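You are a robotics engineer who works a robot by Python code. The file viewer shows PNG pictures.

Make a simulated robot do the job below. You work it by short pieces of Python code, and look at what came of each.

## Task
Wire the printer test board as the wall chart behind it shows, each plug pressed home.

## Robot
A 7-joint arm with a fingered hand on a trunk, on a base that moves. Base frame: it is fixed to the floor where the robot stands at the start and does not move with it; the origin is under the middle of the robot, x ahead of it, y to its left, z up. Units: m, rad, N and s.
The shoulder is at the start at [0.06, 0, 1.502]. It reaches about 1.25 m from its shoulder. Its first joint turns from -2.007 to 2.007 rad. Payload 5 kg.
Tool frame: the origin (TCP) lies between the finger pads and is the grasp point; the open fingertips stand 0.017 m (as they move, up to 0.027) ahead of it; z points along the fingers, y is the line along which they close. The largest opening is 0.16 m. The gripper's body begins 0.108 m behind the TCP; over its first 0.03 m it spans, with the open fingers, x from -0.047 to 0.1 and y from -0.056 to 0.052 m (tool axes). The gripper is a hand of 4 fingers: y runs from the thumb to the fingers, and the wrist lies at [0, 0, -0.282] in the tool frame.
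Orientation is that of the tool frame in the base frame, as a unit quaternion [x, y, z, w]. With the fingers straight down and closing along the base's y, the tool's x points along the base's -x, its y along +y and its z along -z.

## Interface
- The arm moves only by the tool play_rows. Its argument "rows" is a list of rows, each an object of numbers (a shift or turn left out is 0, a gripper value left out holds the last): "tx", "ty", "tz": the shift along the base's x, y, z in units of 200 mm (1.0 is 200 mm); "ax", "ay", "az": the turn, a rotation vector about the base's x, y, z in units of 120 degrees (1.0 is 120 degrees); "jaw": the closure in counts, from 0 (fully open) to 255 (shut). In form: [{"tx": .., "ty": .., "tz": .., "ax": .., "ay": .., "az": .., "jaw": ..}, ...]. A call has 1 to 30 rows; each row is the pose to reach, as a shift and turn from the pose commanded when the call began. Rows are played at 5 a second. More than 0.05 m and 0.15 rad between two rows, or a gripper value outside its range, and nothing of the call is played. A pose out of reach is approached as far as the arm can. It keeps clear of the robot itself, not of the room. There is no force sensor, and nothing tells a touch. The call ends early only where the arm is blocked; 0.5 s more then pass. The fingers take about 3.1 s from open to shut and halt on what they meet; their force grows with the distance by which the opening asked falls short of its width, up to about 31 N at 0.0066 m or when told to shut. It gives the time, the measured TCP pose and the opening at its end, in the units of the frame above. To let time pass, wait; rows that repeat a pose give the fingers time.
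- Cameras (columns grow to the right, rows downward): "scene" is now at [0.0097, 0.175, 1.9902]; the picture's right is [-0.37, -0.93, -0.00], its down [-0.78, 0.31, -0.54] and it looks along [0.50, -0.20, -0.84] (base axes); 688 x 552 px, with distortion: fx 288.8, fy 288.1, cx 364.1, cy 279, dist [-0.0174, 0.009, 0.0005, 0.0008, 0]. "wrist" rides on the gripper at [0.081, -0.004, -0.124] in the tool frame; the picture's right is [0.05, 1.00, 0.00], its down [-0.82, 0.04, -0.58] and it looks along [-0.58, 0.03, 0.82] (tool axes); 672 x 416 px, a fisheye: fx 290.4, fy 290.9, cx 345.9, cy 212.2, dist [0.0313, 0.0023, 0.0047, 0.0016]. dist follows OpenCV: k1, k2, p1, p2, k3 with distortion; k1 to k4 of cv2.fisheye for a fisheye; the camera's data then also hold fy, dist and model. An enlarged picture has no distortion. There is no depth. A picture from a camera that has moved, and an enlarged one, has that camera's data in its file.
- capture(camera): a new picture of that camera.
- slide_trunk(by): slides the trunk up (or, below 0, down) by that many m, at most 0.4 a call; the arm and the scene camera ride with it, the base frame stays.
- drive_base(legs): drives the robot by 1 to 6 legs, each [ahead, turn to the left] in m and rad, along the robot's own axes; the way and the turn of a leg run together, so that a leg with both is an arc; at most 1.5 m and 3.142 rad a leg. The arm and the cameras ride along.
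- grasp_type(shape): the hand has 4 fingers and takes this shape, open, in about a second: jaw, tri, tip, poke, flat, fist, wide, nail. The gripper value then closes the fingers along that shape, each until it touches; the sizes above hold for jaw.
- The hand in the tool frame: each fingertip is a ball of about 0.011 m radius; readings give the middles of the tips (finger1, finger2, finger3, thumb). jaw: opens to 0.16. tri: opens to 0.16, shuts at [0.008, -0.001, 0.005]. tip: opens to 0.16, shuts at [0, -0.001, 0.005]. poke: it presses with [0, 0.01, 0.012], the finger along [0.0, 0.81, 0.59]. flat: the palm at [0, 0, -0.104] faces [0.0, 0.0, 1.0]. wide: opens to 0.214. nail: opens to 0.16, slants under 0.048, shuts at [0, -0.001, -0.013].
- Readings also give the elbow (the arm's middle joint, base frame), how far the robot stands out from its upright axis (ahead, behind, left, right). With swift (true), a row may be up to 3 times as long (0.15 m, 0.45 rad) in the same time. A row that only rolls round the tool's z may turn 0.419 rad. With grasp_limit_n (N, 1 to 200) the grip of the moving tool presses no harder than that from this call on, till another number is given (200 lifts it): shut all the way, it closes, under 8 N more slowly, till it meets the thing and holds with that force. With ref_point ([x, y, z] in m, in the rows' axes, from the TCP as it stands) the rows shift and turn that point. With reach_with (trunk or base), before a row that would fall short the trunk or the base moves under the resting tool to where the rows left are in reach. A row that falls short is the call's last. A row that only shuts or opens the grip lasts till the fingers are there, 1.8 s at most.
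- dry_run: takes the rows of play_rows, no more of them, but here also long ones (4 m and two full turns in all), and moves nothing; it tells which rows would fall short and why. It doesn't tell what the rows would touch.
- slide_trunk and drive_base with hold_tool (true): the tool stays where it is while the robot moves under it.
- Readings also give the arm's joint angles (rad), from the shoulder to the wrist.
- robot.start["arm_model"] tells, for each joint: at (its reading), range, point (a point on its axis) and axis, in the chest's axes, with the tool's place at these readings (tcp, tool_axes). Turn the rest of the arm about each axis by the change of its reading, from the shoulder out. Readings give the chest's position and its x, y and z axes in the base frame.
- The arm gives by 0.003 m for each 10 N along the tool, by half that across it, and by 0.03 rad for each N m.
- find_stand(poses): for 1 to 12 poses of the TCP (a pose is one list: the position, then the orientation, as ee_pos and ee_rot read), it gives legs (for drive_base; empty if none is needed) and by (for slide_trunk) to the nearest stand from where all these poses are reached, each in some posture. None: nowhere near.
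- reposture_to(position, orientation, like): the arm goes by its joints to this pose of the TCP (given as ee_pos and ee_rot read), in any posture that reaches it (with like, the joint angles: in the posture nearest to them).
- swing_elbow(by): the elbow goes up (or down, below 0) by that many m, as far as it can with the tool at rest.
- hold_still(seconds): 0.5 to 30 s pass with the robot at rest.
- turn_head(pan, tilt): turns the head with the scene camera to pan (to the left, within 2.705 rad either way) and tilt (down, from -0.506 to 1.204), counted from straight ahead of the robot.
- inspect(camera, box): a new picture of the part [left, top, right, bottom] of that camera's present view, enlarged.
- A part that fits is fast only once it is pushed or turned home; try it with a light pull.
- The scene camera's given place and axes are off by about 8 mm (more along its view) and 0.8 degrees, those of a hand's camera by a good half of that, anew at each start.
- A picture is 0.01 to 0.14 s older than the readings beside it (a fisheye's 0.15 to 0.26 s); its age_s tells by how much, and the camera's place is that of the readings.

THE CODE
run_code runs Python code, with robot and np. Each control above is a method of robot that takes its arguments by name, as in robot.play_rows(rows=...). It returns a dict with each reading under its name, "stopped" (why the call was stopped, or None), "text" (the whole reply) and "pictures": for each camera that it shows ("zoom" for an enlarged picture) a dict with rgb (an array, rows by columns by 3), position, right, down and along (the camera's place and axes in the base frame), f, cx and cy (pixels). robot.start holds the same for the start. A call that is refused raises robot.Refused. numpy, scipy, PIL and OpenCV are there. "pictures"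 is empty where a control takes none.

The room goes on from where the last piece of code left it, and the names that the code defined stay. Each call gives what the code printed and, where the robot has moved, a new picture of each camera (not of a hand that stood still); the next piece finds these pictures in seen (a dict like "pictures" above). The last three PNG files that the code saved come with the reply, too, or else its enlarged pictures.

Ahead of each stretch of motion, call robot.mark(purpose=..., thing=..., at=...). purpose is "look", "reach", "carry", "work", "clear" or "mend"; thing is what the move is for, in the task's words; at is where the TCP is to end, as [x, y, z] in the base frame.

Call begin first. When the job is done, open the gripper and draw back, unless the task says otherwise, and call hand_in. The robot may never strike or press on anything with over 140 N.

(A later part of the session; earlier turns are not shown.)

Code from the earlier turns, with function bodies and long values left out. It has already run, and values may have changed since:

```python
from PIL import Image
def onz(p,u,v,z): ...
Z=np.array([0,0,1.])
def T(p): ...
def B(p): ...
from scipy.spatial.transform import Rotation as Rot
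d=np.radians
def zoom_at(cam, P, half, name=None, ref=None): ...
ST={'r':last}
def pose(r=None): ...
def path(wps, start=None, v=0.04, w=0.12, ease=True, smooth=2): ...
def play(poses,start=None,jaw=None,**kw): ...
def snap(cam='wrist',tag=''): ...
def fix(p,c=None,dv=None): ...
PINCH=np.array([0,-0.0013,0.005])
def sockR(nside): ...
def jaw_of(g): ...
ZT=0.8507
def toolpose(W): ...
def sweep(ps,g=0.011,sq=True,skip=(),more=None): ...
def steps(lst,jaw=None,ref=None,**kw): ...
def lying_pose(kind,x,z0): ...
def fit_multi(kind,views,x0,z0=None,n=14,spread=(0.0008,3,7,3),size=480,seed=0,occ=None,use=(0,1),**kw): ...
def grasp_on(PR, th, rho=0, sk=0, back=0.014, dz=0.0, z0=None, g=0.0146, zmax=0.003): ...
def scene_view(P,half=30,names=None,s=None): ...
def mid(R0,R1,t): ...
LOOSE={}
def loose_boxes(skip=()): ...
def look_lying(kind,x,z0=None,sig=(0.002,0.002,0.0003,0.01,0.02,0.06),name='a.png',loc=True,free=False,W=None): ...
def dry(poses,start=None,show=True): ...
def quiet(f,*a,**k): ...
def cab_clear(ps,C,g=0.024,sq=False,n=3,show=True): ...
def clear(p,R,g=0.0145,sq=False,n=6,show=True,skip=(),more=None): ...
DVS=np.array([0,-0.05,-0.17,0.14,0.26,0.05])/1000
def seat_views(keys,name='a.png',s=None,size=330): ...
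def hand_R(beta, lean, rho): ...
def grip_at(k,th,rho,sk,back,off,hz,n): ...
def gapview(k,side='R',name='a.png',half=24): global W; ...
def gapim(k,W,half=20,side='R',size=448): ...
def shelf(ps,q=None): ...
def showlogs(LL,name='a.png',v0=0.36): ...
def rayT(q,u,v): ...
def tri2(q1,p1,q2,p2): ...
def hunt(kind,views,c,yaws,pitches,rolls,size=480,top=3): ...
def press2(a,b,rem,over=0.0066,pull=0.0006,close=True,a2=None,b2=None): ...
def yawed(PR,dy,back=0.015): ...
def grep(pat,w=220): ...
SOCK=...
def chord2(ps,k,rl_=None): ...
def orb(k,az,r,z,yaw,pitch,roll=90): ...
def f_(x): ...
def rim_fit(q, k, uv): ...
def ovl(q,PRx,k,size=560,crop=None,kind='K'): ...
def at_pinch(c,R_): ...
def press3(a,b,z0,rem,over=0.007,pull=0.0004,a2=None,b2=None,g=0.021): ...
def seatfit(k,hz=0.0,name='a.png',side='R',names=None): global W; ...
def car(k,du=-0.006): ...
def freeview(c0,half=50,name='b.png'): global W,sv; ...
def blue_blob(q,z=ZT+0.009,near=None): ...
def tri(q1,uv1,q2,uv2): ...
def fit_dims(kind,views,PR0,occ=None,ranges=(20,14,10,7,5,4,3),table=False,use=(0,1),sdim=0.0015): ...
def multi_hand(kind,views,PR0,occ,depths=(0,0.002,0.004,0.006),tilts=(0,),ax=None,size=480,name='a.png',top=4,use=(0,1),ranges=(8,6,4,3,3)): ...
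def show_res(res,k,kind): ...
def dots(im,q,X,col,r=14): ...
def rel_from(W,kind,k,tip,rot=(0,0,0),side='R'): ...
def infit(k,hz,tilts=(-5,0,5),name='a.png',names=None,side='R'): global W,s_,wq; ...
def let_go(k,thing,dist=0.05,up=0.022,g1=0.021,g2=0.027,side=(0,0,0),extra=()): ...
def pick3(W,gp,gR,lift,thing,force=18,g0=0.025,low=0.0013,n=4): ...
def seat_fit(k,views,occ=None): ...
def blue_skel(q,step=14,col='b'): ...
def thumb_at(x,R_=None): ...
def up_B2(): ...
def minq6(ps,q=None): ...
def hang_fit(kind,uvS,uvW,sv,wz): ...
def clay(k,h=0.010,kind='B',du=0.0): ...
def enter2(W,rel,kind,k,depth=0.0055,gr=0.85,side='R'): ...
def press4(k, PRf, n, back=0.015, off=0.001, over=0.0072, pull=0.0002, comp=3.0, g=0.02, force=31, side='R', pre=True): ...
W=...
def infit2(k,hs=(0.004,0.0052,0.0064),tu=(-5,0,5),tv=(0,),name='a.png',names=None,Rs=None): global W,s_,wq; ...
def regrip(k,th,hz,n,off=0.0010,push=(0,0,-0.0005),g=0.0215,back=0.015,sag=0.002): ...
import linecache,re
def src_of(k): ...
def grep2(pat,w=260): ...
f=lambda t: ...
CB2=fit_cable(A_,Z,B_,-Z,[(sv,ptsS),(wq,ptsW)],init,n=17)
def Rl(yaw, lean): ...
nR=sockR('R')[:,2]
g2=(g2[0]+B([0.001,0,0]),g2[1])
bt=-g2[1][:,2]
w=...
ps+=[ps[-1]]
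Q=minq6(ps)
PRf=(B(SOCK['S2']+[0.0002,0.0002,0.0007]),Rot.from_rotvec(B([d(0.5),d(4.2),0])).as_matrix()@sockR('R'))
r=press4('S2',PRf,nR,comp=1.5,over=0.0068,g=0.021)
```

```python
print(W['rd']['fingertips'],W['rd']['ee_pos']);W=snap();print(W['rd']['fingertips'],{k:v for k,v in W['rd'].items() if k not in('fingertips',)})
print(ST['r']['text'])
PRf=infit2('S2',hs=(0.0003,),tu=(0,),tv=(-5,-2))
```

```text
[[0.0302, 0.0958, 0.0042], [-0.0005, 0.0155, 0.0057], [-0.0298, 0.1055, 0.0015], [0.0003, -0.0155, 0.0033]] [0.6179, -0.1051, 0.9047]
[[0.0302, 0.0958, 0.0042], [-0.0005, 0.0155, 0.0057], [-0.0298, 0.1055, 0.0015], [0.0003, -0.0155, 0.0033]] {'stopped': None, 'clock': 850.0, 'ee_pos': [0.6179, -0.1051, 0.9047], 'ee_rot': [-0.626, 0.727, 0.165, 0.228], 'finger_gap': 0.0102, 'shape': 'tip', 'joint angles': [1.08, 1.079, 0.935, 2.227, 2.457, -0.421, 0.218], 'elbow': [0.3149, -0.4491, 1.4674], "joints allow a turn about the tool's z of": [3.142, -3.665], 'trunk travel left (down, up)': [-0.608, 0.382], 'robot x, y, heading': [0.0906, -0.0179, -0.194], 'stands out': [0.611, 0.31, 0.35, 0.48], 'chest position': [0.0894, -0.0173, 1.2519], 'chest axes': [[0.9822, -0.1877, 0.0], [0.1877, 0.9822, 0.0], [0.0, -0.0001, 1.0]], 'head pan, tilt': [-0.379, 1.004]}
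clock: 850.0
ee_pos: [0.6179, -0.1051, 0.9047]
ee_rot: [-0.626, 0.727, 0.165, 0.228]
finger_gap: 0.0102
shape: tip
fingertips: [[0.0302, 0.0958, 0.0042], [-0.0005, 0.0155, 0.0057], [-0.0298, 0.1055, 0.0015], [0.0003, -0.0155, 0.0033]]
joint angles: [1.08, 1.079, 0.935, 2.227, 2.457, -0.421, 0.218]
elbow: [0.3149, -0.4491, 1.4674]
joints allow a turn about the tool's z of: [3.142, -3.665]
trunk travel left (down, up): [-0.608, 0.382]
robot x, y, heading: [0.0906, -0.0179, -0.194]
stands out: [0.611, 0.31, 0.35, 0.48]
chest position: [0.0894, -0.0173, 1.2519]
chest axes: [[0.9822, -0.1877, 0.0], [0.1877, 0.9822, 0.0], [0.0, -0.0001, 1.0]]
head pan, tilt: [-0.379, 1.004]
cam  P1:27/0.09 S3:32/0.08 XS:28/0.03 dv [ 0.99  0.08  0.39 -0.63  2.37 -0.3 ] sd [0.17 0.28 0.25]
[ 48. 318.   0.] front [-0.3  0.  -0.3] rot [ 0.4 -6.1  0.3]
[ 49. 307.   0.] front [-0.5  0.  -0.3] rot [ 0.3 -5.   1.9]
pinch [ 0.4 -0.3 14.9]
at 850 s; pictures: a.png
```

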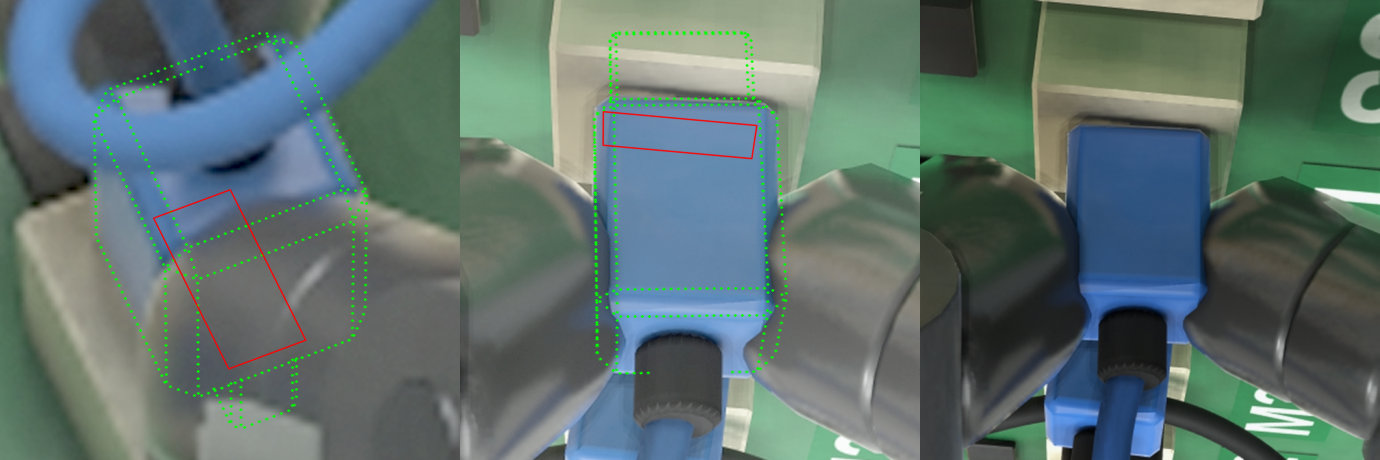

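```python
P,R=pose()
robot.mark(purpose='work',thing='S2 plug, press home',at=list(P+B([0.0015,0,0])))
a=d(1.5)
r=steps([(0.001,0,-0.003,0,a*0.6,0),(0.0015,0,-0.0058,0,a,0),(0.0015,0,-0.0058,0,a,0),(0.0015,0,-0.002,0,a,0),(0.0015,0,-0.0003,0,a,0)],jaw=255,ref=R@PINCH);print(r['fingertips'])
gapview('S2',half=20);seat_views(['S1','S2','YS'],'b.png')
```

```text
t 851.5 stop None uvz [0.6277 0.0155 0.9063] gap 0.0103 q [1.077, 1.086, 0.941, 2.213, 2.47, -0.449, 0.223] elbow [ 0.4  -0.39  1.47] chest z 1.2521
[[0.0302, 0.0958, 0.0042], [-0.0005, 0.0155, 0.0057], [-0.0298, 0.1055, 0.0015], [0.0003, -0.0155, 0.0033]]
cam  P1:26/0.08 S3:26/0.03 XS:28/0.06 dv [-0.75  0.88  1.03 -0.32  1.02  0.6 ] sd [0.18 0.28 0.25]
now pinch [ 1.2  0.5 14.7] [(-1.3, 'f2tip', 'plugS2'), (-0.9, 'thtip', 'plugS2'), (2.1, 'f2tip', 'bootS2'), (2.5, 'thtip', 'bootS2')]
at 851 s; pictures: scene, wrist, a.png, b.png
```

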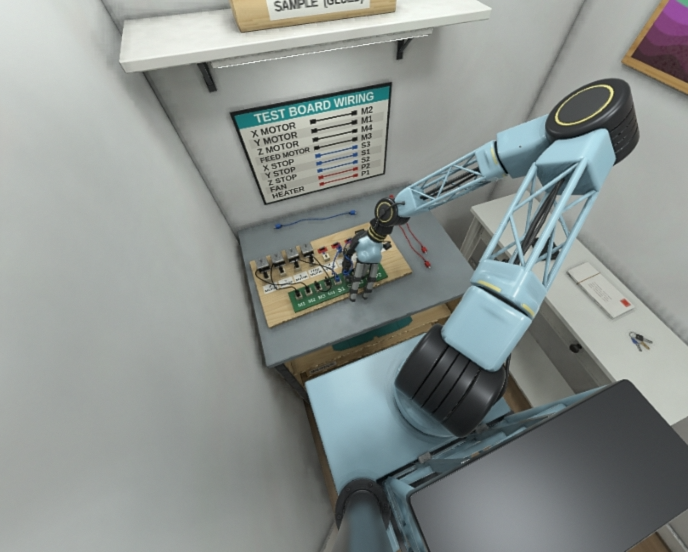

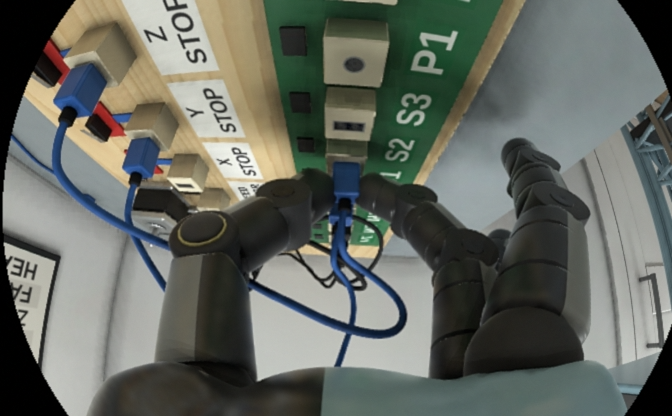

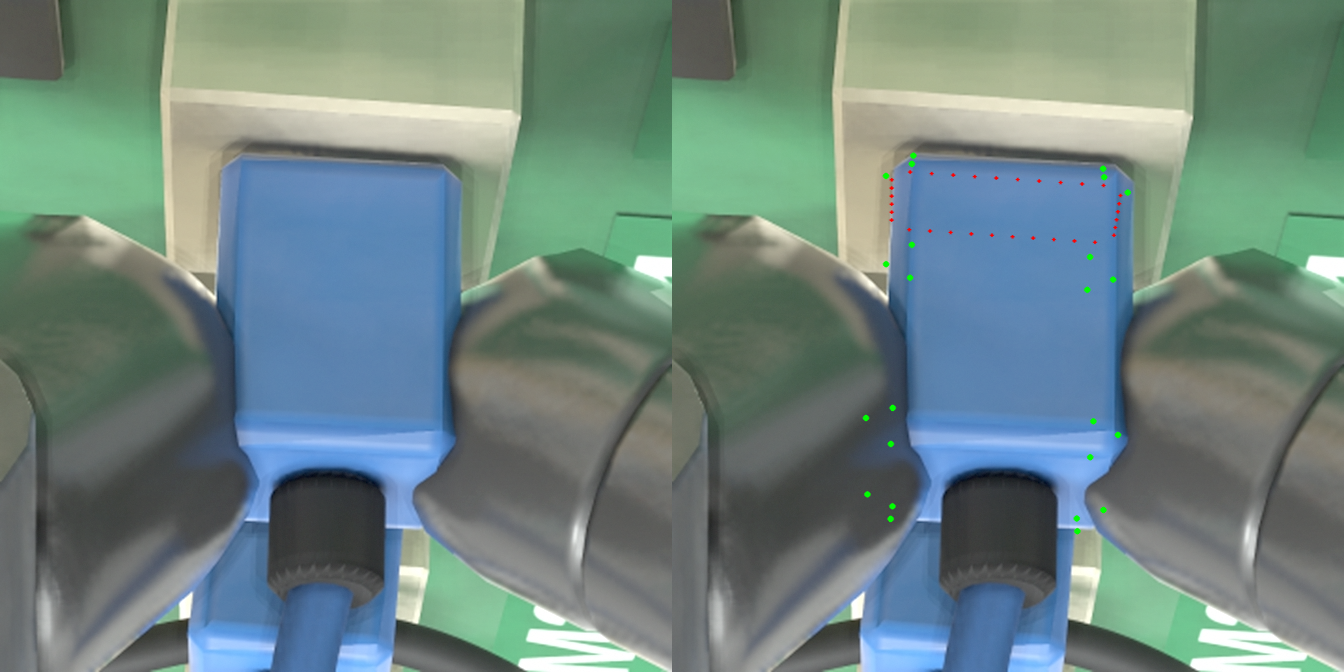

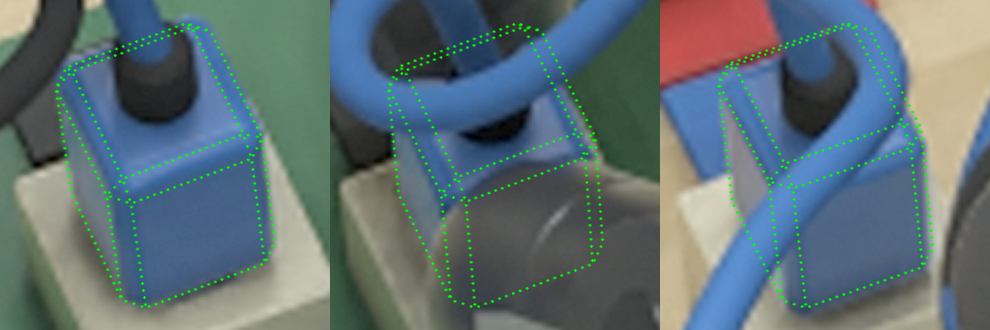

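```python
s=snap('scene');q=fix(s)
a=zoom_at('scene',B([0.95,-0.10,ZT]),45,None,q);b=zoom_at('scene',B([0.97,0.1,ZT]),45,None,q)
Image.fromarray(a['rgb']).save('a.png');Image.fromarray(b['rgb']).save('b.png')
print({k:(v[0],np.round(v[1][:3],4),np.round(np.degrees(v[1][3:]),1)) for k,v in LOOSE.items()})
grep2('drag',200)
```

```text
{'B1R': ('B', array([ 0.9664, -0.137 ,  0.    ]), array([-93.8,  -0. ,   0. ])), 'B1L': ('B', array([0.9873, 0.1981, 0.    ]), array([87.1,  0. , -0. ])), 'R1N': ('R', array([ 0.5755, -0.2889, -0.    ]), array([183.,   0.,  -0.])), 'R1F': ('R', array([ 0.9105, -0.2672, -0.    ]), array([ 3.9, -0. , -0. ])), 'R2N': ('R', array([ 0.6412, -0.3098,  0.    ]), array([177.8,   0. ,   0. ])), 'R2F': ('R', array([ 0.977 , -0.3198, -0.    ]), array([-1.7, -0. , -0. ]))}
at 851 s; pictures: a.png, b.png
```

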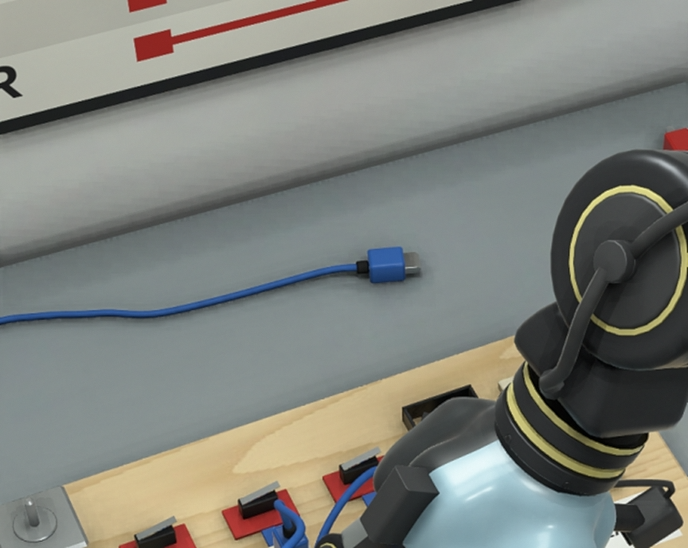

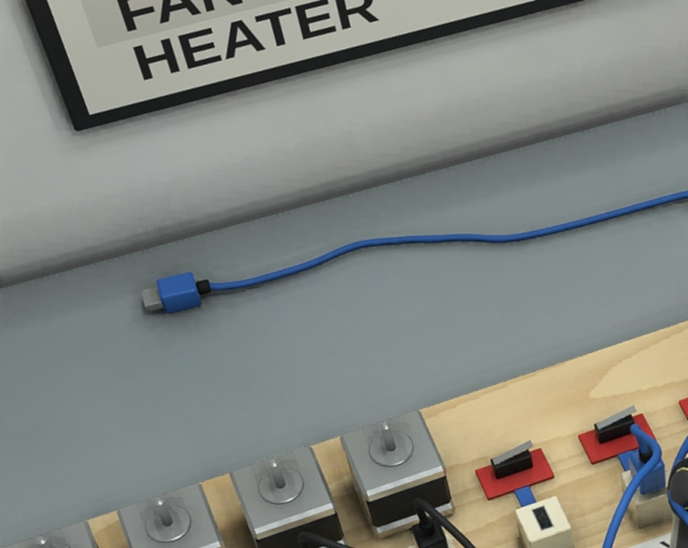

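```python
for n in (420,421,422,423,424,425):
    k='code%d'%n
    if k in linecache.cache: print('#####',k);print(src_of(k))
p=fix(zoom_at('scene',lying_pose('B',LOOSE['B1R'][1],ZT)[0],9,None,fix(s)),None,DVS);xB,PRB,im=fit_multi('B',[p],LOOSE['B1R'][1],ZT,n=6,size=400);Image.fromarray(im).save('a.png')
```

```text
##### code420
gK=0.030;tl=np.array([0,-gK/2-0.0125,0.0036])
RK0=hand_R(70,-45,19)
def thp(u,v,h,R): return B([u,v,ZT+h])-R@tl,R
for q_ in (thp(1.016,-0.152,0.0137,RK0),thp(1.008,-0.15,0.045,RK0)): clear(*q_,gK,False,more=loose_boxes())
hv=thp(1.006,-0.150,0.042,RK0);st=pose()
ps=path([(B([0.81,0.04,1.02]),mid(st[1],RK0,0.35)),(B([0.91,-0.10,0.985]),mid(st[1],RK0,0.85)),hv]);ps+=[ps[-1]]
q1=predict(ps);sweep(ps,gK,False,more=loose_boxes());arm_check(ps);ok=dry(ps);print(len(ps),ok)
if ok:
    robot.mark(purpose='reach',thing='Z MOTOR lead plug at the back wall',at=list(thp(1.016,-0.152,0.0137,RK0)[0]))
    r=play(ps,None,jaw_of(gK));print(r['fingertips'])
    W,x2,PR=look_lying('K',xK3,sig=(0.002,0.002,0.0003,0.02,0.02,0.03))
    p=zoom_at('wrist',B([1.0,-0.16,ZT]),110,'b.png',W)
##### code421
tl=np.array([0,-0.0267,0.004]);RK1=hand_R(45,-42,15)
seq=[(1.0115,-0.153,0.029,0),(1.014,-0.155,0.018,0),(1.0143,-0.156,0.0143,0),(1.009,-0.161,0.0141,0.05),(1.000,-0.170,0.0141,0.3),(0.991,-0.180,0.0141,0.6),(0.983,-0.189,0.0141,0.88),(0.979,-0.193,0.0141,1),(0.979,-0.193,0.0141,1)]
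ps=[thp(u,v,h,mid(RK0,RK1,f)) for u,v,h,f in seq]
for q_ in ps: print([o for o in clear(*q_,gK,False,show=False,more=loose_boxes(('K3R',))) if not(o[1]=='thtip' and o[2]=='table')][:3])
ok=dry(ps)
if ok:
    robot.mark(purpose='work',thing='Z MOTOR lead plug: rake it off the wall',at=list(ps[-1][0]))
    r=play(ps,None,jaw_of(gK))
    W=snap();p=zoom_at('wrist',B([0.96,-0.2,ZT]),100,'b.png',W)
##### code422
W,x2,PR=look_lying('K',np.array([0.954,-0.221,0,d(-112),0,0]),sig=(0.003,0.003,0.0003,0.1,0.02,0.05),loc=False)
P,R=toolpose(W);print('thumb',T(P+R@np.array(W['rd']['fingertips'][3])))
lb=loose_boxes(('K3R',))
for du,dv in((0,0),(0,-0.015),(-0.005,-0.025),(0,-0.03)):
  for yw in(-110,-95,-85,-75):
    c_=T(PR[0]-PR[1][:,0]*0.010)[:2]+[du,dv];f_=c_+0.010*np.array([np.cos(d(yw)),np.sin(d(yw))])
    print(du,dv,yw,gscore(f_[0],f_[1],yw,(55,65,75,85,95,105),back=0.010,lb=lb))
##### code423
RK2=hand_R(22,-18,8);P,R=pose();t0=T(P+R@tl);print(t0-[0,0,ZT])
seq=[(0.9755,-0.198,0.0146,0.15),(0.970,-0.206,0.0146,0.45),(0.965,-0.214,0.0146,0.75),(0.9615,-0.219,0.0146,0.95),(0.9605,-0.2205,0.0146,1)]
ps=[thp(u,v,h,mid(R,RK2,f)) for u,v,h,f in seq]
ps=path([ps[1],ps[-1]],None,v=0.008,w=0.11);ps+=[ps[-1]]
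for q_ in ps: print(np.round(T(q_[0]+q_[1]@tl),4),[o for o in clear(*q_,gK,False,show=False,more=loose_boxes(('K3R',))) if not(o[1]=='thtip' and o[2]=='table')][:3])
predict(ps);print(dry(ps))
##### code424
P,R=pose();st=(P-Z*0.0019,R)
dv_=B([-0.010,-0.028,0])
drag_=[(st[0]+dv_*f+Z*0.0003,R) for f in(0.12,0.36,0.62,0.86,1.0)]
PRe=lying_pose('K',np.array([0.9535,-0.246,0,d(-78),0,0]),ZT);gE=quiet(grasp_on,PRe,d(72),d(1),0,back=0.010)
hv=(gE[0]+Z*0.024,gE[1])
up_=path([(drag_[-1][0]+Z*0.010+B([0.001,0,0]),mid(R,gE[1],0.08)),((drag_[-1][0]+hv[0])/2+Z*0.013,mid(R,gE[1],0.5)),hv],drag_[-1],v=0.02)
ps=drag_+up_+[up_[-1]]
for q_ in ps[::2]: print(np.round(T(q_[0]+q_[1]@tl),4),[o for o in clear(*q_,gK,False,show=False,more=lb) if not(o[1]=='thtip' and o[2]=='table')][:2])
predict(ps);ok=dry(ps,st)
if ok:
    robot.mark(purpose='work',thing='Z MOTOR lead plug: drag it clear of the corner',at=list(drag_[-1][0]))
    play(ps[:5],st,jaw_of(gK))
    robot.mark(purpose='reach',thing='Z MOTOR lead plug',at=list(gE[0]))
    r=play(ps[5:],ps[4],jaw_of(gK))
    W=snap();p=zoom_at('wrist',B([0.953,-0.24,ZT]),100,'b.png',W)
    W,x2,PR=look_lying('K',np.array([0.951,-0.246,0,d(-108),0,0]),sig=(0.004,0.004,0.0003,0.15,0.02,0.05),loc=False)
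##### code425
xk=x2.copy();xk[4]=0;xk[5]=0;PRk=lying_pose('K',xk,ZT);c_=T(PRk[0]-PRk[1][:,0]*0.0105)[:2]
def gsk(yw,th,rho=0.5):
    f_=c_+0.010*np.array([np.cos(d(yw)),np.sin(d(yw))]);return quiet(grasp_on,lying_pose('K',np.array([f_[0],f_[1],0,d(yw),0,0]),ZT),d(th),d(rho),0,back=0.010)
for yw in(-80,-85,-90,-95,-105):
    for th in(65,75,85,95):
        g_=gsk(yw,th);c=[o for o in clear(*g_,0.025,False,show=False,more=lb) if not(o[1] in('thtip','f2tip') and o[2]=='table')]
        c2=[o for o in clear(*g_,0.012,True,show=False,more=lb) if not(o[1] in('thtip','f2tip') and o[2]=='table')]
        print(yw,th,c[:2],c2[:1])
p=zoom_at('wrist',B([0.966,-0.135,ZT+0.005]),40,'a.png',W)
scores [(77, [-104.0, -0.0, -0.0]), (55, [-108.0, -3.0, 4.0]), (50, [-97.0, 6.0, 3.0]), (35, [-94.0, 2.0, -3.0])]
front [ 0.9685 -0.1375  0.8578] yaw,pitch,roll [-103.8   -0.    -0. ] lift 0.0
at 851 s; pictures: a.png
```

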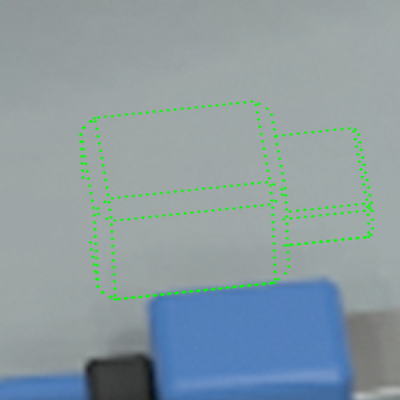

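```python
c0=T(onz(fix(a,None,DVS),386,258,ZT+0.013));print(c0)
p=fix(zoom_at('scene',B([c0[0],c0[1],ZT+0.007]),9,None,fix(s)),None,DVS);xB,PRB,im=fit_multi('B',[p],[c0[0]-0.002,c0[1]-0.01,0,d(-104),0,0],ZT,n=8,size=400);Image.fromarray(im).save('a.png')
LOOSE['B1R']=('B',xB);lb=loose_boxes(('B1R',))
c_=T(PRB[0]-PRB[1][:,0]*0.011)[:2];print(c_)
def gsk(yw,th,rho=0.0,c_=c_,back=0.011):
    f_=c_+back*np.array([np.cos(d(yw)),np.sin(d(yw))]);return quiet(grasp_on,lying_pose('B',np.array([f_[0],f_[1],0,d(yw),0,0]),ZT),d(th),d(rho),0,back=back,g=0.0151)
def okc(g_,g,sq,n=2): return [o for o in clear(*g_,g,sq,show=False,more=lb) if not(o[1] in('thtip','f2tip') and o[2]=='table')][:n]
for yw in(-104,-90,-80):
    for th in(80,90,100):
        for rho in (0,3,6):
            g_=gsk(yw,th,rho);print(yw,th,rho,okc(g_,0.022,False),okc(g_,0.012,True))
```

```text
[ 0.9432 -0.1245  0.8637]
scores [(355, [-107.0, -1.0, 1.0]), (340, [-105.0, 0.0, -2.0]), (337, [-104.0, 2.0, 3.0]), (331, [-107.0, -1.0, 0.0])]
front [ 0.9411 -0.1345  0.8583] yaw,pitch,roll [-106.9   -1.     1.1] lift -0.0
[ 0.9443 -0.1239]
-104 80 0 [(-2.1, 'f1tip', 'fan'), (-0.5, 'f3tip', 'board')] [(-9.4, 'f3tip', 'board'), (-8.9, 'f1tip', 'board')]
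-104 80 3 [(3.2, 'wj', 'backwall'), (5.5, 'f1tip', 'fan')] [(-9.5, 'f3tip', 'board'), (-2.8, 'f1tip', 'board')]
-104 80 6 [(-11.1, 'wj', 'backwall'), (7.9, 'body', 'backwall')] [(-11.1, 'wj', 'backwall'), (-6.9, 'f3tip', 'board')]
-104 90 0 [(-7.0, 'f1tip', 'fan'), (5.0, 'f1tip', 'board')] [(-14.1, 'f1tip', 'board'), (-9.3, 'f3tip', 'board')]
-104 90 3 [(0.6, 'f1tip', 'fan'), (12.6, 'f1tip', 'board')] [(-8.0, 'f1tip', 'board'), (-7.6, 'f3tip', 'board')]
-104 90 6 [(0.5, 'wj', 'backwall'), (8.2, 'f1tip', 'fan')] [(-2.0, 'f1tip', 'board'), (-1.8, 'f3tip', 'board')]
-104 100 0 [(-12.5, 'f1tip', 'fan'), (-0.5, 'f1tip', 'board')] [(-19.3, 'f1tip', 'board'), (-8.5, 'f3tip', 'board')]
-104 100 3 [(-4.9, 'f1tip', 'fan'), (7.1, 'f1tip', 'board')] [(-13.2, 'f1tip', 'board'), (-2.6, 'f3tip', 'board')]
-104 100 6 [(2.7, 'f1tip', 'fan'), (13.1, 'wj', 'backwall')] [(-7.2, 'f1tip', 'board'), (3.4, 'f3tip', 'board')]
-90 80 0 [(-12.5, 'f3tip', 'fan'), (-5.5, 'f1tip', 'heat2')] [(-19.3, 'f3tip', 'board'), (-8.9, 'f1tip', 'board')]
-90 80 3 [(-4.9, 'f3tip', 'fan'), (1.8, 'f1tip', 'heat2')] [(-13.2, 'f3tip', 'board'), (-2.8, 'f1tip', 'board')]
-90 80 6 [(0.1, 'wj', 'backwall'), (2.7, 'f3tip', 'fan')] [(-7.2, 'f3tip', 'board'), (0.1, 'wj', 'backwall')]
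-90 90 0 [(-9.2, 'f1tip', 'heat2'), (-7.0, 'f3tip', 'fan')] [(-14.1, 'f1tip', 'board'), (-14.1, 'f3tip', 'board')]
-90 90 3 [(-3.3, 'f1tip', 'heat2'), (0.5, 'f1tip', 'nozzle')] [(-8.0, 'f1tip', 'board'), (-8.0, 'f3tip', 'board')]
-90 90 6 [(-0.3, 'wj', 'backwall'), (3.3, 'f1tip', 'nozzle')] [(-2.0, 'f1tip', 'board'), (-2.0, 'f3tip', 'board')]
-90 100 0 [(-9.4, 'f1tip', 'heat2'), (-4.9, 'f1tip', 'heat')] [(-19.3, 'f1tip', 'board'), (-8.9, 'f3tip', 'board')]
-90 100 3 [(-8.0, 'f1tip', 'heat2'), (-1.4, 'f1tip', 'nozzle')] [(-13.2, 'f1tip', 'board'), (-2.8, 'f3tip', 'board')]
-90 100 6 [(-1.1, 'f1tip', 'heat2'), (-0.3, 'f1tip', 'nozzle')] [(-7.2, 'f1tip', 'board'), (0.1, 'wj', 'backwall')]
-80 80 0 [(-12.5, 'f3tip', 'fan'), (-2.4, 'f1tip', 'heat2')] [(-19.3, 'f3tip', 'board'), (-8.9, 'f1tip', 'board')]
-80 80 3 [(-4.9, 'f3tip', 'fan'), (3.9, 'f1tip', 'heat2')] [(-13.2, 'f3tip', 'board'), (-2.8, 'f1tip', 'board')]
-80 80 6 [(2.7, 'f3tip', 'fan'), (9.3, 'wj', 'backwall')] [(-7.2, 'f3tip', 'board'), (3.2, 'f1tip', 'board')]
-80 90 0 [(-7.0, 'f3tip', 'fan'), (-3.0, 'f1tip', 'heat2')] [(-14.1, 'f1tip', 'board'), (-14.1, 'f3tip', 'board')]
-80 90 3 [(0.5, 'f1tip', 'heat2'), (0.6, 'f3tip', 'fan')] [(-8.0, 'f1tip', 'board'), (-8.0, 'f3tip', 'board')]
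-80 90 6 [(0.1, 'wj', 'backwall'), (7.1, 'f1tip', 'heat2')] [(-2.0, 'f1tip', 'board'), (-2.0, 'f3tip', 'board')]
-80 100 0 [(-4.9, 'f1tip', 'heat'), (-2.1, 'f1tip', 'heat2')] [(-17.0, 'f1tip', 'board'), (-8.9, 'f3tip', 'board')]
-80 100 3 [(-1.2, 'f1tip', 'heat2'), (2.7, 'f1tip', 'heat')] [(-13.2, 'f1tip', 'board'), (-2.8, 'f3tip', 'board')]
-80 100 6 [(-8.1, 'wj', 'backwall'), (3.1, 'f1tip', 'heat2')] [(-8.1, 'wj', 'backwall'), (-7.2, 'f1tip', 'board')]
at 851 s; pictures: a.png
```

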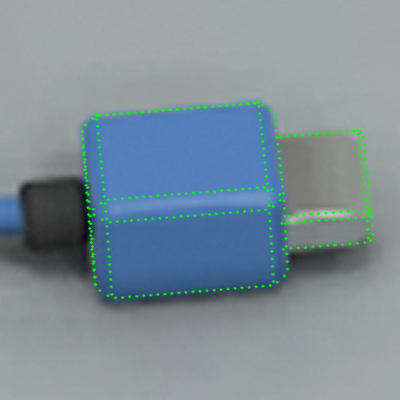

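```python
gK=0.026;tl=np.array([0,-gK/2-0.0117,0.004])
def thp(u,v,h,R): return B([u,v,ZT+h])-R@tl,R
# cable just behind the boot
aa=fix(a,None,DVS)
for px in ((350,267),(335,269),(320,272),(300,278),(270,286),(230,297),(160,314)): print(px,np.round(T(onz(aa,*px,ZT+0.004)),4))
res=[]
for el in (50,60,70):
    for yw in (-45,-60,-75):
        for rho in (9,12,15):
            R_=hand_R(el,yw,rho);cs=[]
            for (u,v) in ((0.952,-0.098),(0.952,-0.13),(0.953,-0.16),(0.954,-0.19),(0.955,-0.215)):
                cs+=[o for o in clear(*thp(u,v,0.0155,R_),gK,False,show=False,more=lb) if not(o[1] in('thtip','thd','f2tip') and o[2]=='table')][:1]
            res.append((min(cs),el,yw,rho))
res.sort(reverse=True)
for o in res[:12]: print(o)
```

```text
(350, 267) [ 0.9529 -0.1062  0.8547]
(335, 269) [ 0.9546 -0.0977  0.8547]
(320, 272) [ 0.9556 -0.0891  0.8547]
(300, 278) [ 0.9554 -0.077   0.8547]
(270, 286) [ 0.9559 -0.0592  0.8547]
(230, 297) [ 0.9564 -0.0356  0.8547]
(160, 314) [0.9587 0.0047 0.8547]
((14.7, 'f2dip', 'R1F'), 70, -45, 15)
((12.2, 'f2tip', 'R1Fb'), 60, -45, 15)
((11.8, 'f2dip', 'R1F'), 70, -45, 12)
((10.1, 'f2dip', 'R1F'), 60, -45, 12)
((9.4, 'f3dip', 'heat2'), 50, -45, 15)
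((8.3, 'f3dip', 'board'), 60, -60, 15)
((8.2, 'body', 'fan'), 70, -60, 15)
((6.7, 'f3dip', 'board'), 70, -45, 9)
((4.2, 'f3tip', 'board'), 60, -45, 9)
((4.0, 'f3dip', 'heat2'), 50, -45, 12)
((1.8, 'f3pip', 'fan'), 50, -60, 15)
((1.3, 'f3dip', 'board'), 70, -60, 12)
at 851 s; pictures: none, as the robot has not moved
```

```python
res=[]
for be in (10,20,30,45,60):
    for ln in (-40,-28,-15,0):
        for rho in (9,12,15,18):
            R_=hand_R(be,ln,rho);cs=[]
            for (u,v) in ((0.9545,-0.096),(0.954,-0.13),(0.954,-0.16),(0.954,-0.19),(0.954,-0.215)):
                cs+=[o for o in clear(*thp(u,v,0.0165,R_),gK,False,show=False,more=lb) if not(o[1] in('thtip','thd','f2tip') and o[2]=='table')][:1]
            res.append((min(cs),be,ln,rho))
res.sort(reverse=True)
for o in res[:14]: print(o)
```

```text
((14.6, 'f2tip', 'R1Fb'), 60, -40, 18)
((14.2, 'f2tip', 'R1Fb'), 60, -28, 18)
((14.0, 'f3tip', 'nozzle'), 30, -28, 18)
((13.9, 'f2tip', 'R1F'), 30, -15, 15)
((13.2, 'wj', 'backwall'), 20, -28, 18)
((12.2, 'f2tip', 'R1Fb'), 60, -40, 15)
((11.9, 'f2tip', 'R1Fb'), 60, -28, 15)
((11.6, 'f2tip', 'R1F'), 45, -40, 18)
((11.4, 'f2tip', 'R1F'), 45, -28, 18)
((10.0, 'f2tip', 'R1Fb'), 60, -40, 12)
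((9.7, 'f2tip', 'R1Fb'), 60, -28, 12)
((9.5, 'f2tip', 'R1Fb'), 60, -15, 12)
((9.2, 'f2tip', 'R1F'), 45, -28, 15)
((9.1, 'f2tip', 'R1F'), 45, -15, 15)
at 851 s; pictures: none, as the robot has not moved
```

```python
RD=hand_R(30,-15,15);hv=thp(0.9545,-0.096,0.036,RD)
p0,R0=pose();bt=-R0[:,2];st=(p0+Z*0.0003,R0)
f=lambda t:(p0+bt*0.05*t+(Z*0.006+B([0,-0.012,0]))*t**1.2,R0)
ps0=[f(0),f(0.02),f(0.14),f(0.42),f(0.85)]
w=[(B([0.645,-0.085,0.995]),mid(R0,RD,0.08)),(B([0.72,-0.135,1.03]),mid(R0,RD,0.35)),(B([0.85,-0.135,1.01]),mid(R0,RD,0.75)),(B([0.925,-0.112,0.945]),mid(R0,RD,0.97)),hv]
ps1=path(w,ps0[-1],v=0.04,w=0.135,ease=True);ps1+=[ps1[-1]];al=ps0+ps1;print(len(al))
sweep(al[3:],gK,False,more=loose_boxes());cab_clear(ps1[1:],CB2,gK,False,2);Q=minq6(al);print(Q[:,5].max(),np.round(Q[-1],2));shelf(al);ok=dry(al,st);print(ok)
```

```text
20
  min clearance [((12.2, 'f2tip', 'plugS2'), 0), ((14.3, 'wj', 'backwall'), 15), ((14.3, 'wj', 'backwall'), 16)]
  cable [(np.float64(-6.8), 0, 'thd', [0.671, -0.056, 0.99]), (np.float64(13.8), 1, 'thtip', [0.664, -0.058, 0.992])]
-0.44796691933881416 [ 0.41  1.19  0.72  1.31  2.   -1.22  0.07  0.  ]
  shelf (with 5 cm for brackets) 0.025  left wall 0.319
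True
at 851 s; pictures: scene, wrist
```

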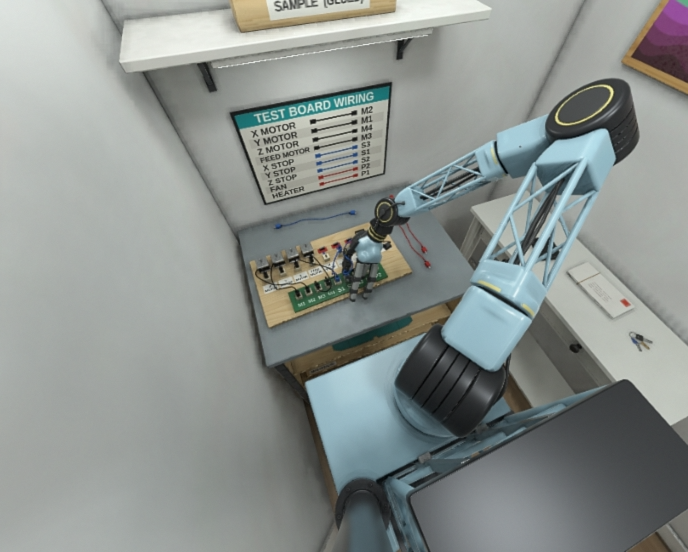

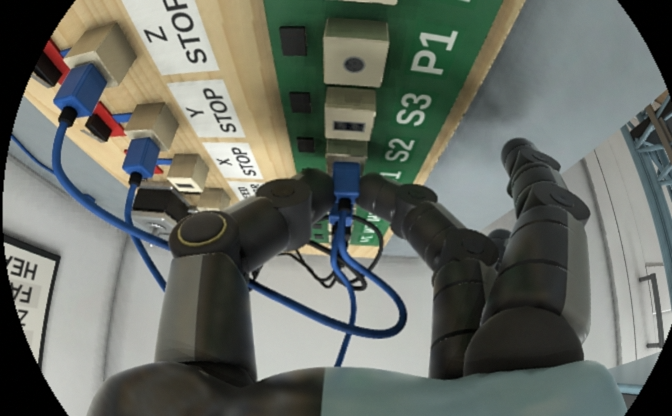

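```python
w=[(B([0.634,-0.092,0.972]),mid(R0,RD,0.06)),(B([0.705,-0.145,1.015]),mid(R0,RD,0.33)),(B([0.84,-0.14,1.005]),mid(R0,RD,0.75)),(B([0.92,-0.114,0.945]),mid(R0,RD,0.97)),hv]
ps1=path(w,ps0[-1],v=0.036,w=0.135,ease=True);ps1+=[ps1[-1]];al=ps0+ps1;print(len(al))
sweep(al[3:],gK,False,more=loose_boxes());cab_clear(ps1,CB2,gK,False,2);shelf(al)
if dry(al,st):
    robot.mark(purpose='clear',thing='blue plug in S2',at=list(ps0[-1][0]))
    r=play(al[:7],st,[jaw_of(0.021)]*4+[jaw_of(gK)]*3)
    robot.mark(purpose='reach',thing='last blue lead, behind the board',at=list(thp(0.9545,-0.096,0.016,RD)[0]))
    r=play(al[7:],al[6],jaw_of(gK));print(r['fingertips'])
    W,xB,PRB=look_lying('B',xB,sig=(0.0015,0.0015,0.0003,0.02,0.02,0.03),loc=False)
    P,R=toolpose(W);print('thumb',T(P+R@np.array(W['rd']['fingertips'][3]))-[0,0,ZT])
    p=zoom_at('wrist',B([0.952,-0.10,ZT+0.005]),70,'b.png',W);seat_views(['S1','S2','YS','ZS'],'c.png')
```

```text
21
  min clearance [((12.2, 'f2tip', 'plugS2'), 0), ((14.3, 'wj', 'backwall'), 16), ((14.3, 'wj', 'backwall'), 17)]
  cable [(np.float64(-10.1), 0, 'thm', [0.68, -0.056, 0.985]), (np.float64(3.1), 1, 'thdip', [0.671, -0.056, 0.99])]
  shelf (with 5 cm for brackets) 0.029  left wall 0.319
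t 854.0 stop None uvz [ 0.6315 -0.0705  0.9631] gap 0.0255 q [1.265, 1.047, 1.072, 2.154, 2.517, -0.684, 0.105] elbow [ 0.32 -0.41  1.49] chest z 1.2522
 err mm [ 1.7 -2.5  1.1] rot [0.0001 0.0028 0.0026]
t 857.0 stop None uvz [ 0.9354 -0.1069  0.895 ] gap 0.0255 q [0.415, 1.201, 0.721, 1.306, 1.998, -1.213, 0.065] elbow [ 0.6  -0.16  1.4 ] chest z 1.2532
 err mm [ 1.2 -0.4 -1.8] rot [ 0.0028 -0.0008 -0.0002]
[[0.0299, 0.124, -0.0143], [0.0, 0.0231, 0.0054], [-0.0304, 0.1243, -0.015], [-0.0001, -0.0248, 0.0042]]
search 0.73 (next -) [ 0.4  1.   0.3 -6.8 -3.1 36.2]
search 0.74 (next -) [ 0.  -0.   0.2 -0.  -0.3  1.2]
plug front [ 0.9402 -0.1347  0.8581] yaw,pitch,roll [-104.7   -1.3    0.7] lift mm -0.2
thumb [ 0.955  -0.0976  0.0339]
at 857 s; pictures: scene, wrist, a.png, b.png, c.png
```

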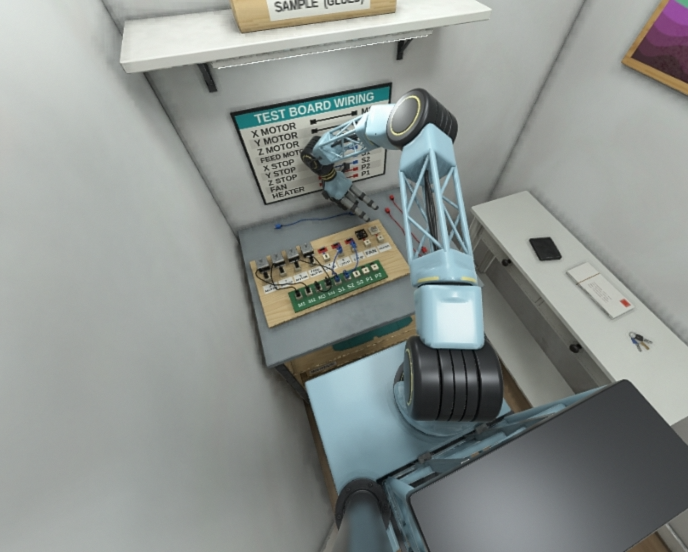

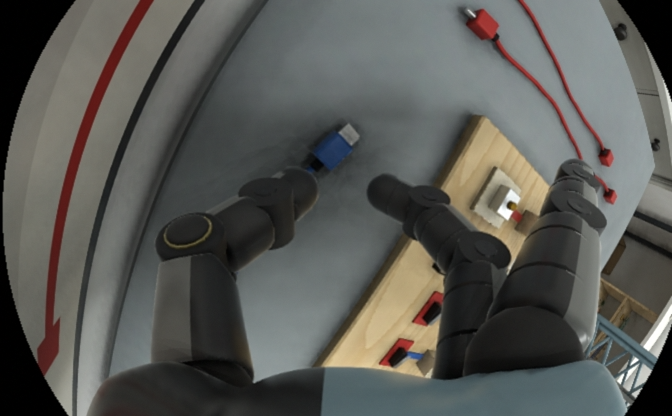

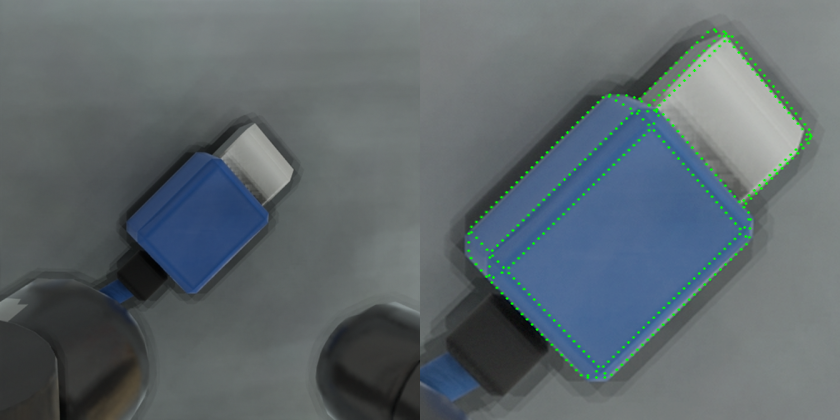

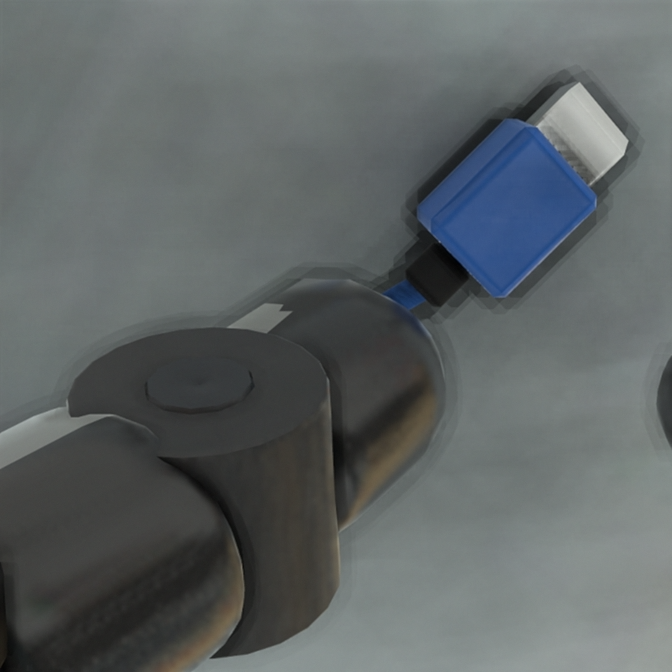

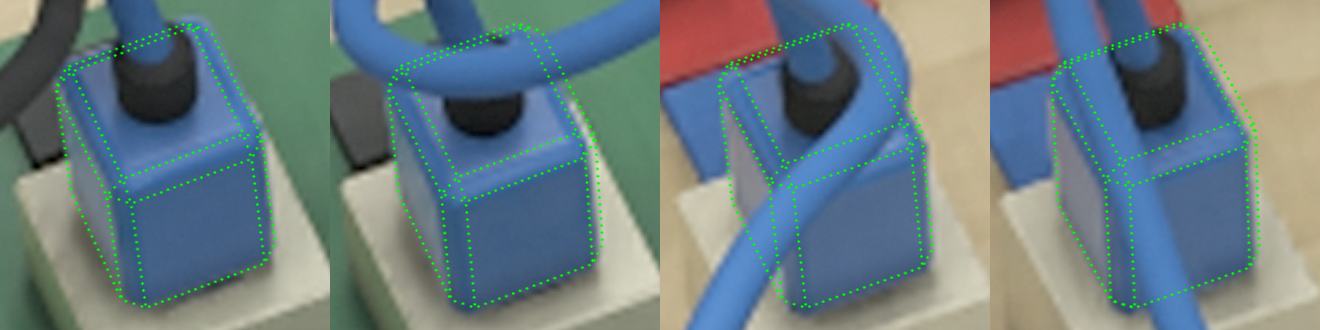

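```python
tl=np.array([0,-0.0248,0.0042])
seq=[(0.9525,-0.0935,0.027),(0.9515,-0.091,0.019),(0.9515,-0.091,0.0147),(0.9515,-0.093,0.0145),(0.952,-0.103,0.0145),(0.953,-0.121,0.0145),(0.954,-0.141,0.0145),(0.9545,-0.161,0.0145),(0.955,-0.181,0.0145),(0.955,-0.197,0.0145),(0.955,-0.205,0.0145),(0.955,-0.205,0.0145)]
ps=[thp(u,v,h,RD) for u,v,h in seq]
print(min(okc(q_,gK,False,3)[0] for q_ in ps))
if dry(ps):
    robot.mark(purpose='work',thing='last blue lead: draw its plug clear of the board',at=list(ps[-1][0]))
    r=play(ps,None,jaw_of(gK));print(r['fingertips'])
    W=snap();P,R=toolpose(W);print('thumb',T(P+R@np.array(W['rd']['fingertips'][3]))-[0,0,ZT])
    p=zoom_at('wrist',B([0.952,-0.23,ZT+0.005]),70,'b.png',W)
```

```text
(12.2, 'f3tip', 'nozzle')
t 859.7 stop None uvz [ 0.9342 -0.2145  0.8794] gap 0.0258 q [0.524, 1.223, 0.693, 1.269, 1.969, -1.171, -0.056] elbow [ 0.58 -0.21  1.39] chest z 1.2532
 err mm [-0.4  1.   3.9] rot [-0.0026  0.0015 -0.0004]
[[0.0299, 0.124, -0.0143], [0.0, 0.0231, 0.0054], [-0.0304, 0.1243, -0.015], [0.0004, -0.0262, 0.0033]]
thumb [ 0.9551 -0.2064  0.0196]
at 860 s; pictures: scene, wrist, b.png
```

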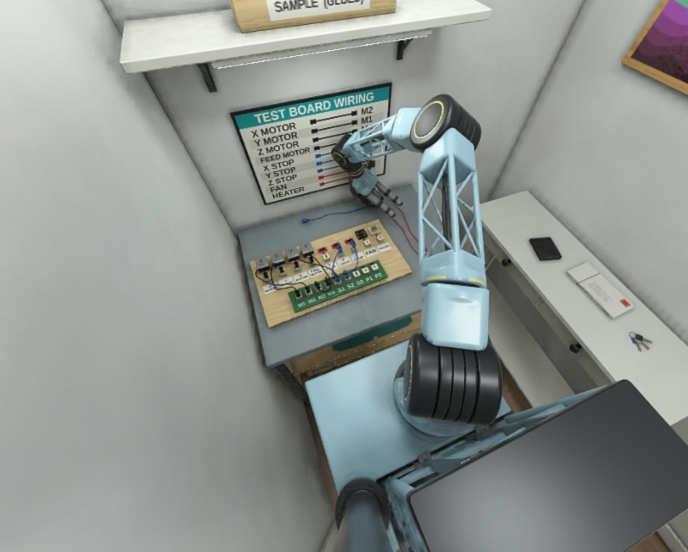

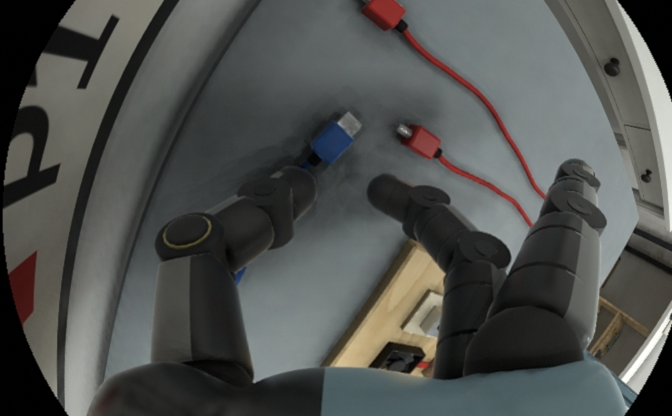

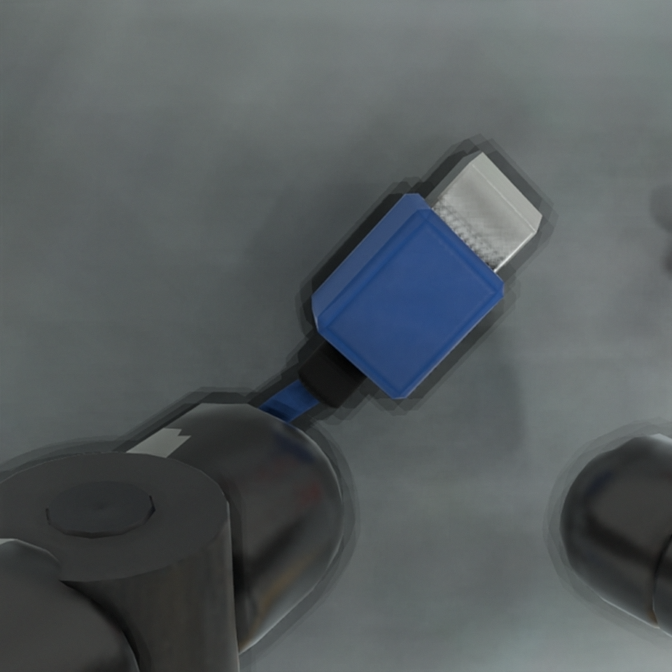

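```python
W,x2,PR=look_lying('B',np.array([0.942,-0.249,0,d(-103),0,0]),sig=(0.003,0.003,0.0003,0.1,0.03,0.05),loc=False,W=W)
xB=x2.copy();xB[4:]=0;PRB=lying_pose('B',xB,ZT);c_=T(PRB[0]-PRB[1][:,0]*0.011)[:2];print(c_)
for k in ('R1F','R2F'):
    wq=fix(zoom_at('wrist',lying_pose('R',LOOSE[k][1],ZT)[0],34,None,W));Image.fromarray(wq['rgb']).save('b.png' if k=='R1F' else 'c.png')
for dv in (0,-0.008):
  for yw in(-75,-82,-90):
    for th in(75,86):
        g_=gsk(yw,th,0.5,c_+[0,dv]);print(dv,yw,th,okc(g_,0.025,False),okc(g_,0.012,True))
print()
for (u,v) in ((0.965,-0.40),(0.95,-0.40),(0.95,-0.39)):
    for yw in (-30,-42,-50):
        g_=gsk(yw,34,0,np.array([u,v]),0.012);print(u,v,yw,okc(g_,0.025,False),okc(g_,0.012,True))
```

```text
search 0.64 (next -) [-2.9 -3.8 -0.1 14.3  9.   1.3]
search 0.66 (next -) [  0.1   0.   -0.1  -0.7 -19.5   5.2]
plug front [ 0.9462 -0.2472  0.8567] yaw,pitch,roll [-102.6   -0.6    0.8] lift mm -1.3
[ 0.9486 -0.2364]
0 -75 75 [(10.3, 'f2d', 'R1F'), (11.4, 'f2tip', 'R1Fb')] [(-4.9, 'f3tip', 'table'), (1.0, 'f3dip', 'board')]
0 -75 86 [(8.3, 'f2dip', 'R1F'), (11.6, 'f2tip', 'R1Fb')] [(0.7, 'f3tip', 'table'), (4.9, 'f1tip', 'table')]
0 -82 75 [(0.7, 'f3tip', 'board'), (12.8, 'thpip', 'backwall')] [(-4.9, 'f3tip', 'table'), (-4.2, 'f3d', 'board')]
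0 -82 86 [(7.3, 'f3tip', 'board'), (10.4, 'f2dip', 'R1F')] [(-2.0, 'f3tip', 'board'), (0.7, 'f3tip', 'table')]
0 -90 75 [(-2.1, 'f3tip', 'board'), (9.1, 'f3tip', 'heat')] [(-14.6, 'f3tip', 'board'), (-4.9, 'f3tip', 'table')]
0 -90 86 [(4.1, 'f3tip', 'board'), (10.8, 'thpip', 'backwall')] [(-15.2, 'f3tip', 'board'), (0.7, 'f3tip', 'table')]
-0.008 -75 75 [(3.9, 'f2tip', 'R1Fb'), (4.1, 'f2d', 'R1F')] [(-4.9, 'f3tip', 'table'), (7.7, 'f3dip', 'board')]
-0.008 -75 86 [(3.4, 'f2d', 'R1F'), (4.0, 'f2tip', 'R1Fb')] [(0.7, 'f3tip', 'table'), (4.9, 'f1tip', 'table')]
-0.008 -82 75 [(6.4, 'f2tip', 'R1Fb'), (6.5, 'f2d', 'R1F')] [(-4.9, 'f3tip', 'table'), (-1.4, 'f3dip', 'board')]
-0.008 -82 86 [(5.5, 'f2d', 'R1F'), (6.6, 'f2tip', 'R1Fb')] [(0.7, 'f3tip', 'table'), (4.9, 'f1tip', 'table')]
-0.008 -90 75 [(-2.1, 'f3tip', 'board'), (9.6, 'f2tip', 'R1F')] [(-9.2, 'f3d', 'board'), (-4.9, 'f3tip', 'table')]
-0.008 -90 86 [(4.1, 'f3tip', 'board'), (8.3, 'f2dip', 'R1F')] [(-7.5, 'f3tip', 'board'), (0.7, 'f3tip', 'table')]

0.965 -0.4 -30 [(5.2, 'f3pip', 'table'), (8.6, 'thpip', 'R2F')] [(-2.5, 'f3m', 'table'), (8.3, 'thpip', 'R2F')]
0.965 -0.4 -42 [(-6.0, 'f3dip', 'table'), (8.5, 'thpip', 'R2F')] [(-14.3, 'f3dip', 'table'), (7.9, 'thpip', 'R2F')]
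0.965 -0.4 -50 [(-9.9, 'f3dip', 'table'), (8.7, 'thpip', 'R2F')] [(-17.1, 'f3dip', 'table'), (8.1, 'thpip', 'R2F')]
0.95 -0.4 -30 [(5.2, 'f3pip', 'table'), (13.4, 'thm', 'R2F')] [(-2.5, 'f3m', 'table'), (14.5, 'thpip', 'R2F')]
0.95 -0.4 -42 [(-6.0, 'f3dip', 'table'), (8.5, 'thpip', 'R2F')] [(-14.3, 'f3dip', 'table'), (8.3, 'thpip', 'R2F')]
0.95 -0.4 -50 [(-9.9, 'f3dip', 'table'), (8.5, 'thpip', 'R2F')] [(-17.1, 'f3dip', 'table'), (8.1, 'thpip', 'R2F')]
0.95 -0.39 -30 [(0.4, 'f3m', 'table'), (7.4, 'thm', 'R2F')] [(-7.0, 'f3dip', 'table'), (11.2, 'thm', 'R2F')]
0.95 -0.39 -42 [(-9.9, 'f3dip', 'table'), (7.0, 'thm', 'R2F')] [(-17.1, 'f3dip', 'table'), (8.2, 'thpip', 'R2F')]
0.95 -0.39 -50 [(-9.9, 'f3dip', 'table'), (8.4, 'thm', 'R2F')] [(-17.1, 'f3dip', 'table'), (7.8, 'thpip', 'R2F')]
at 860 s; pictures: a.png, b.png, c.png
```

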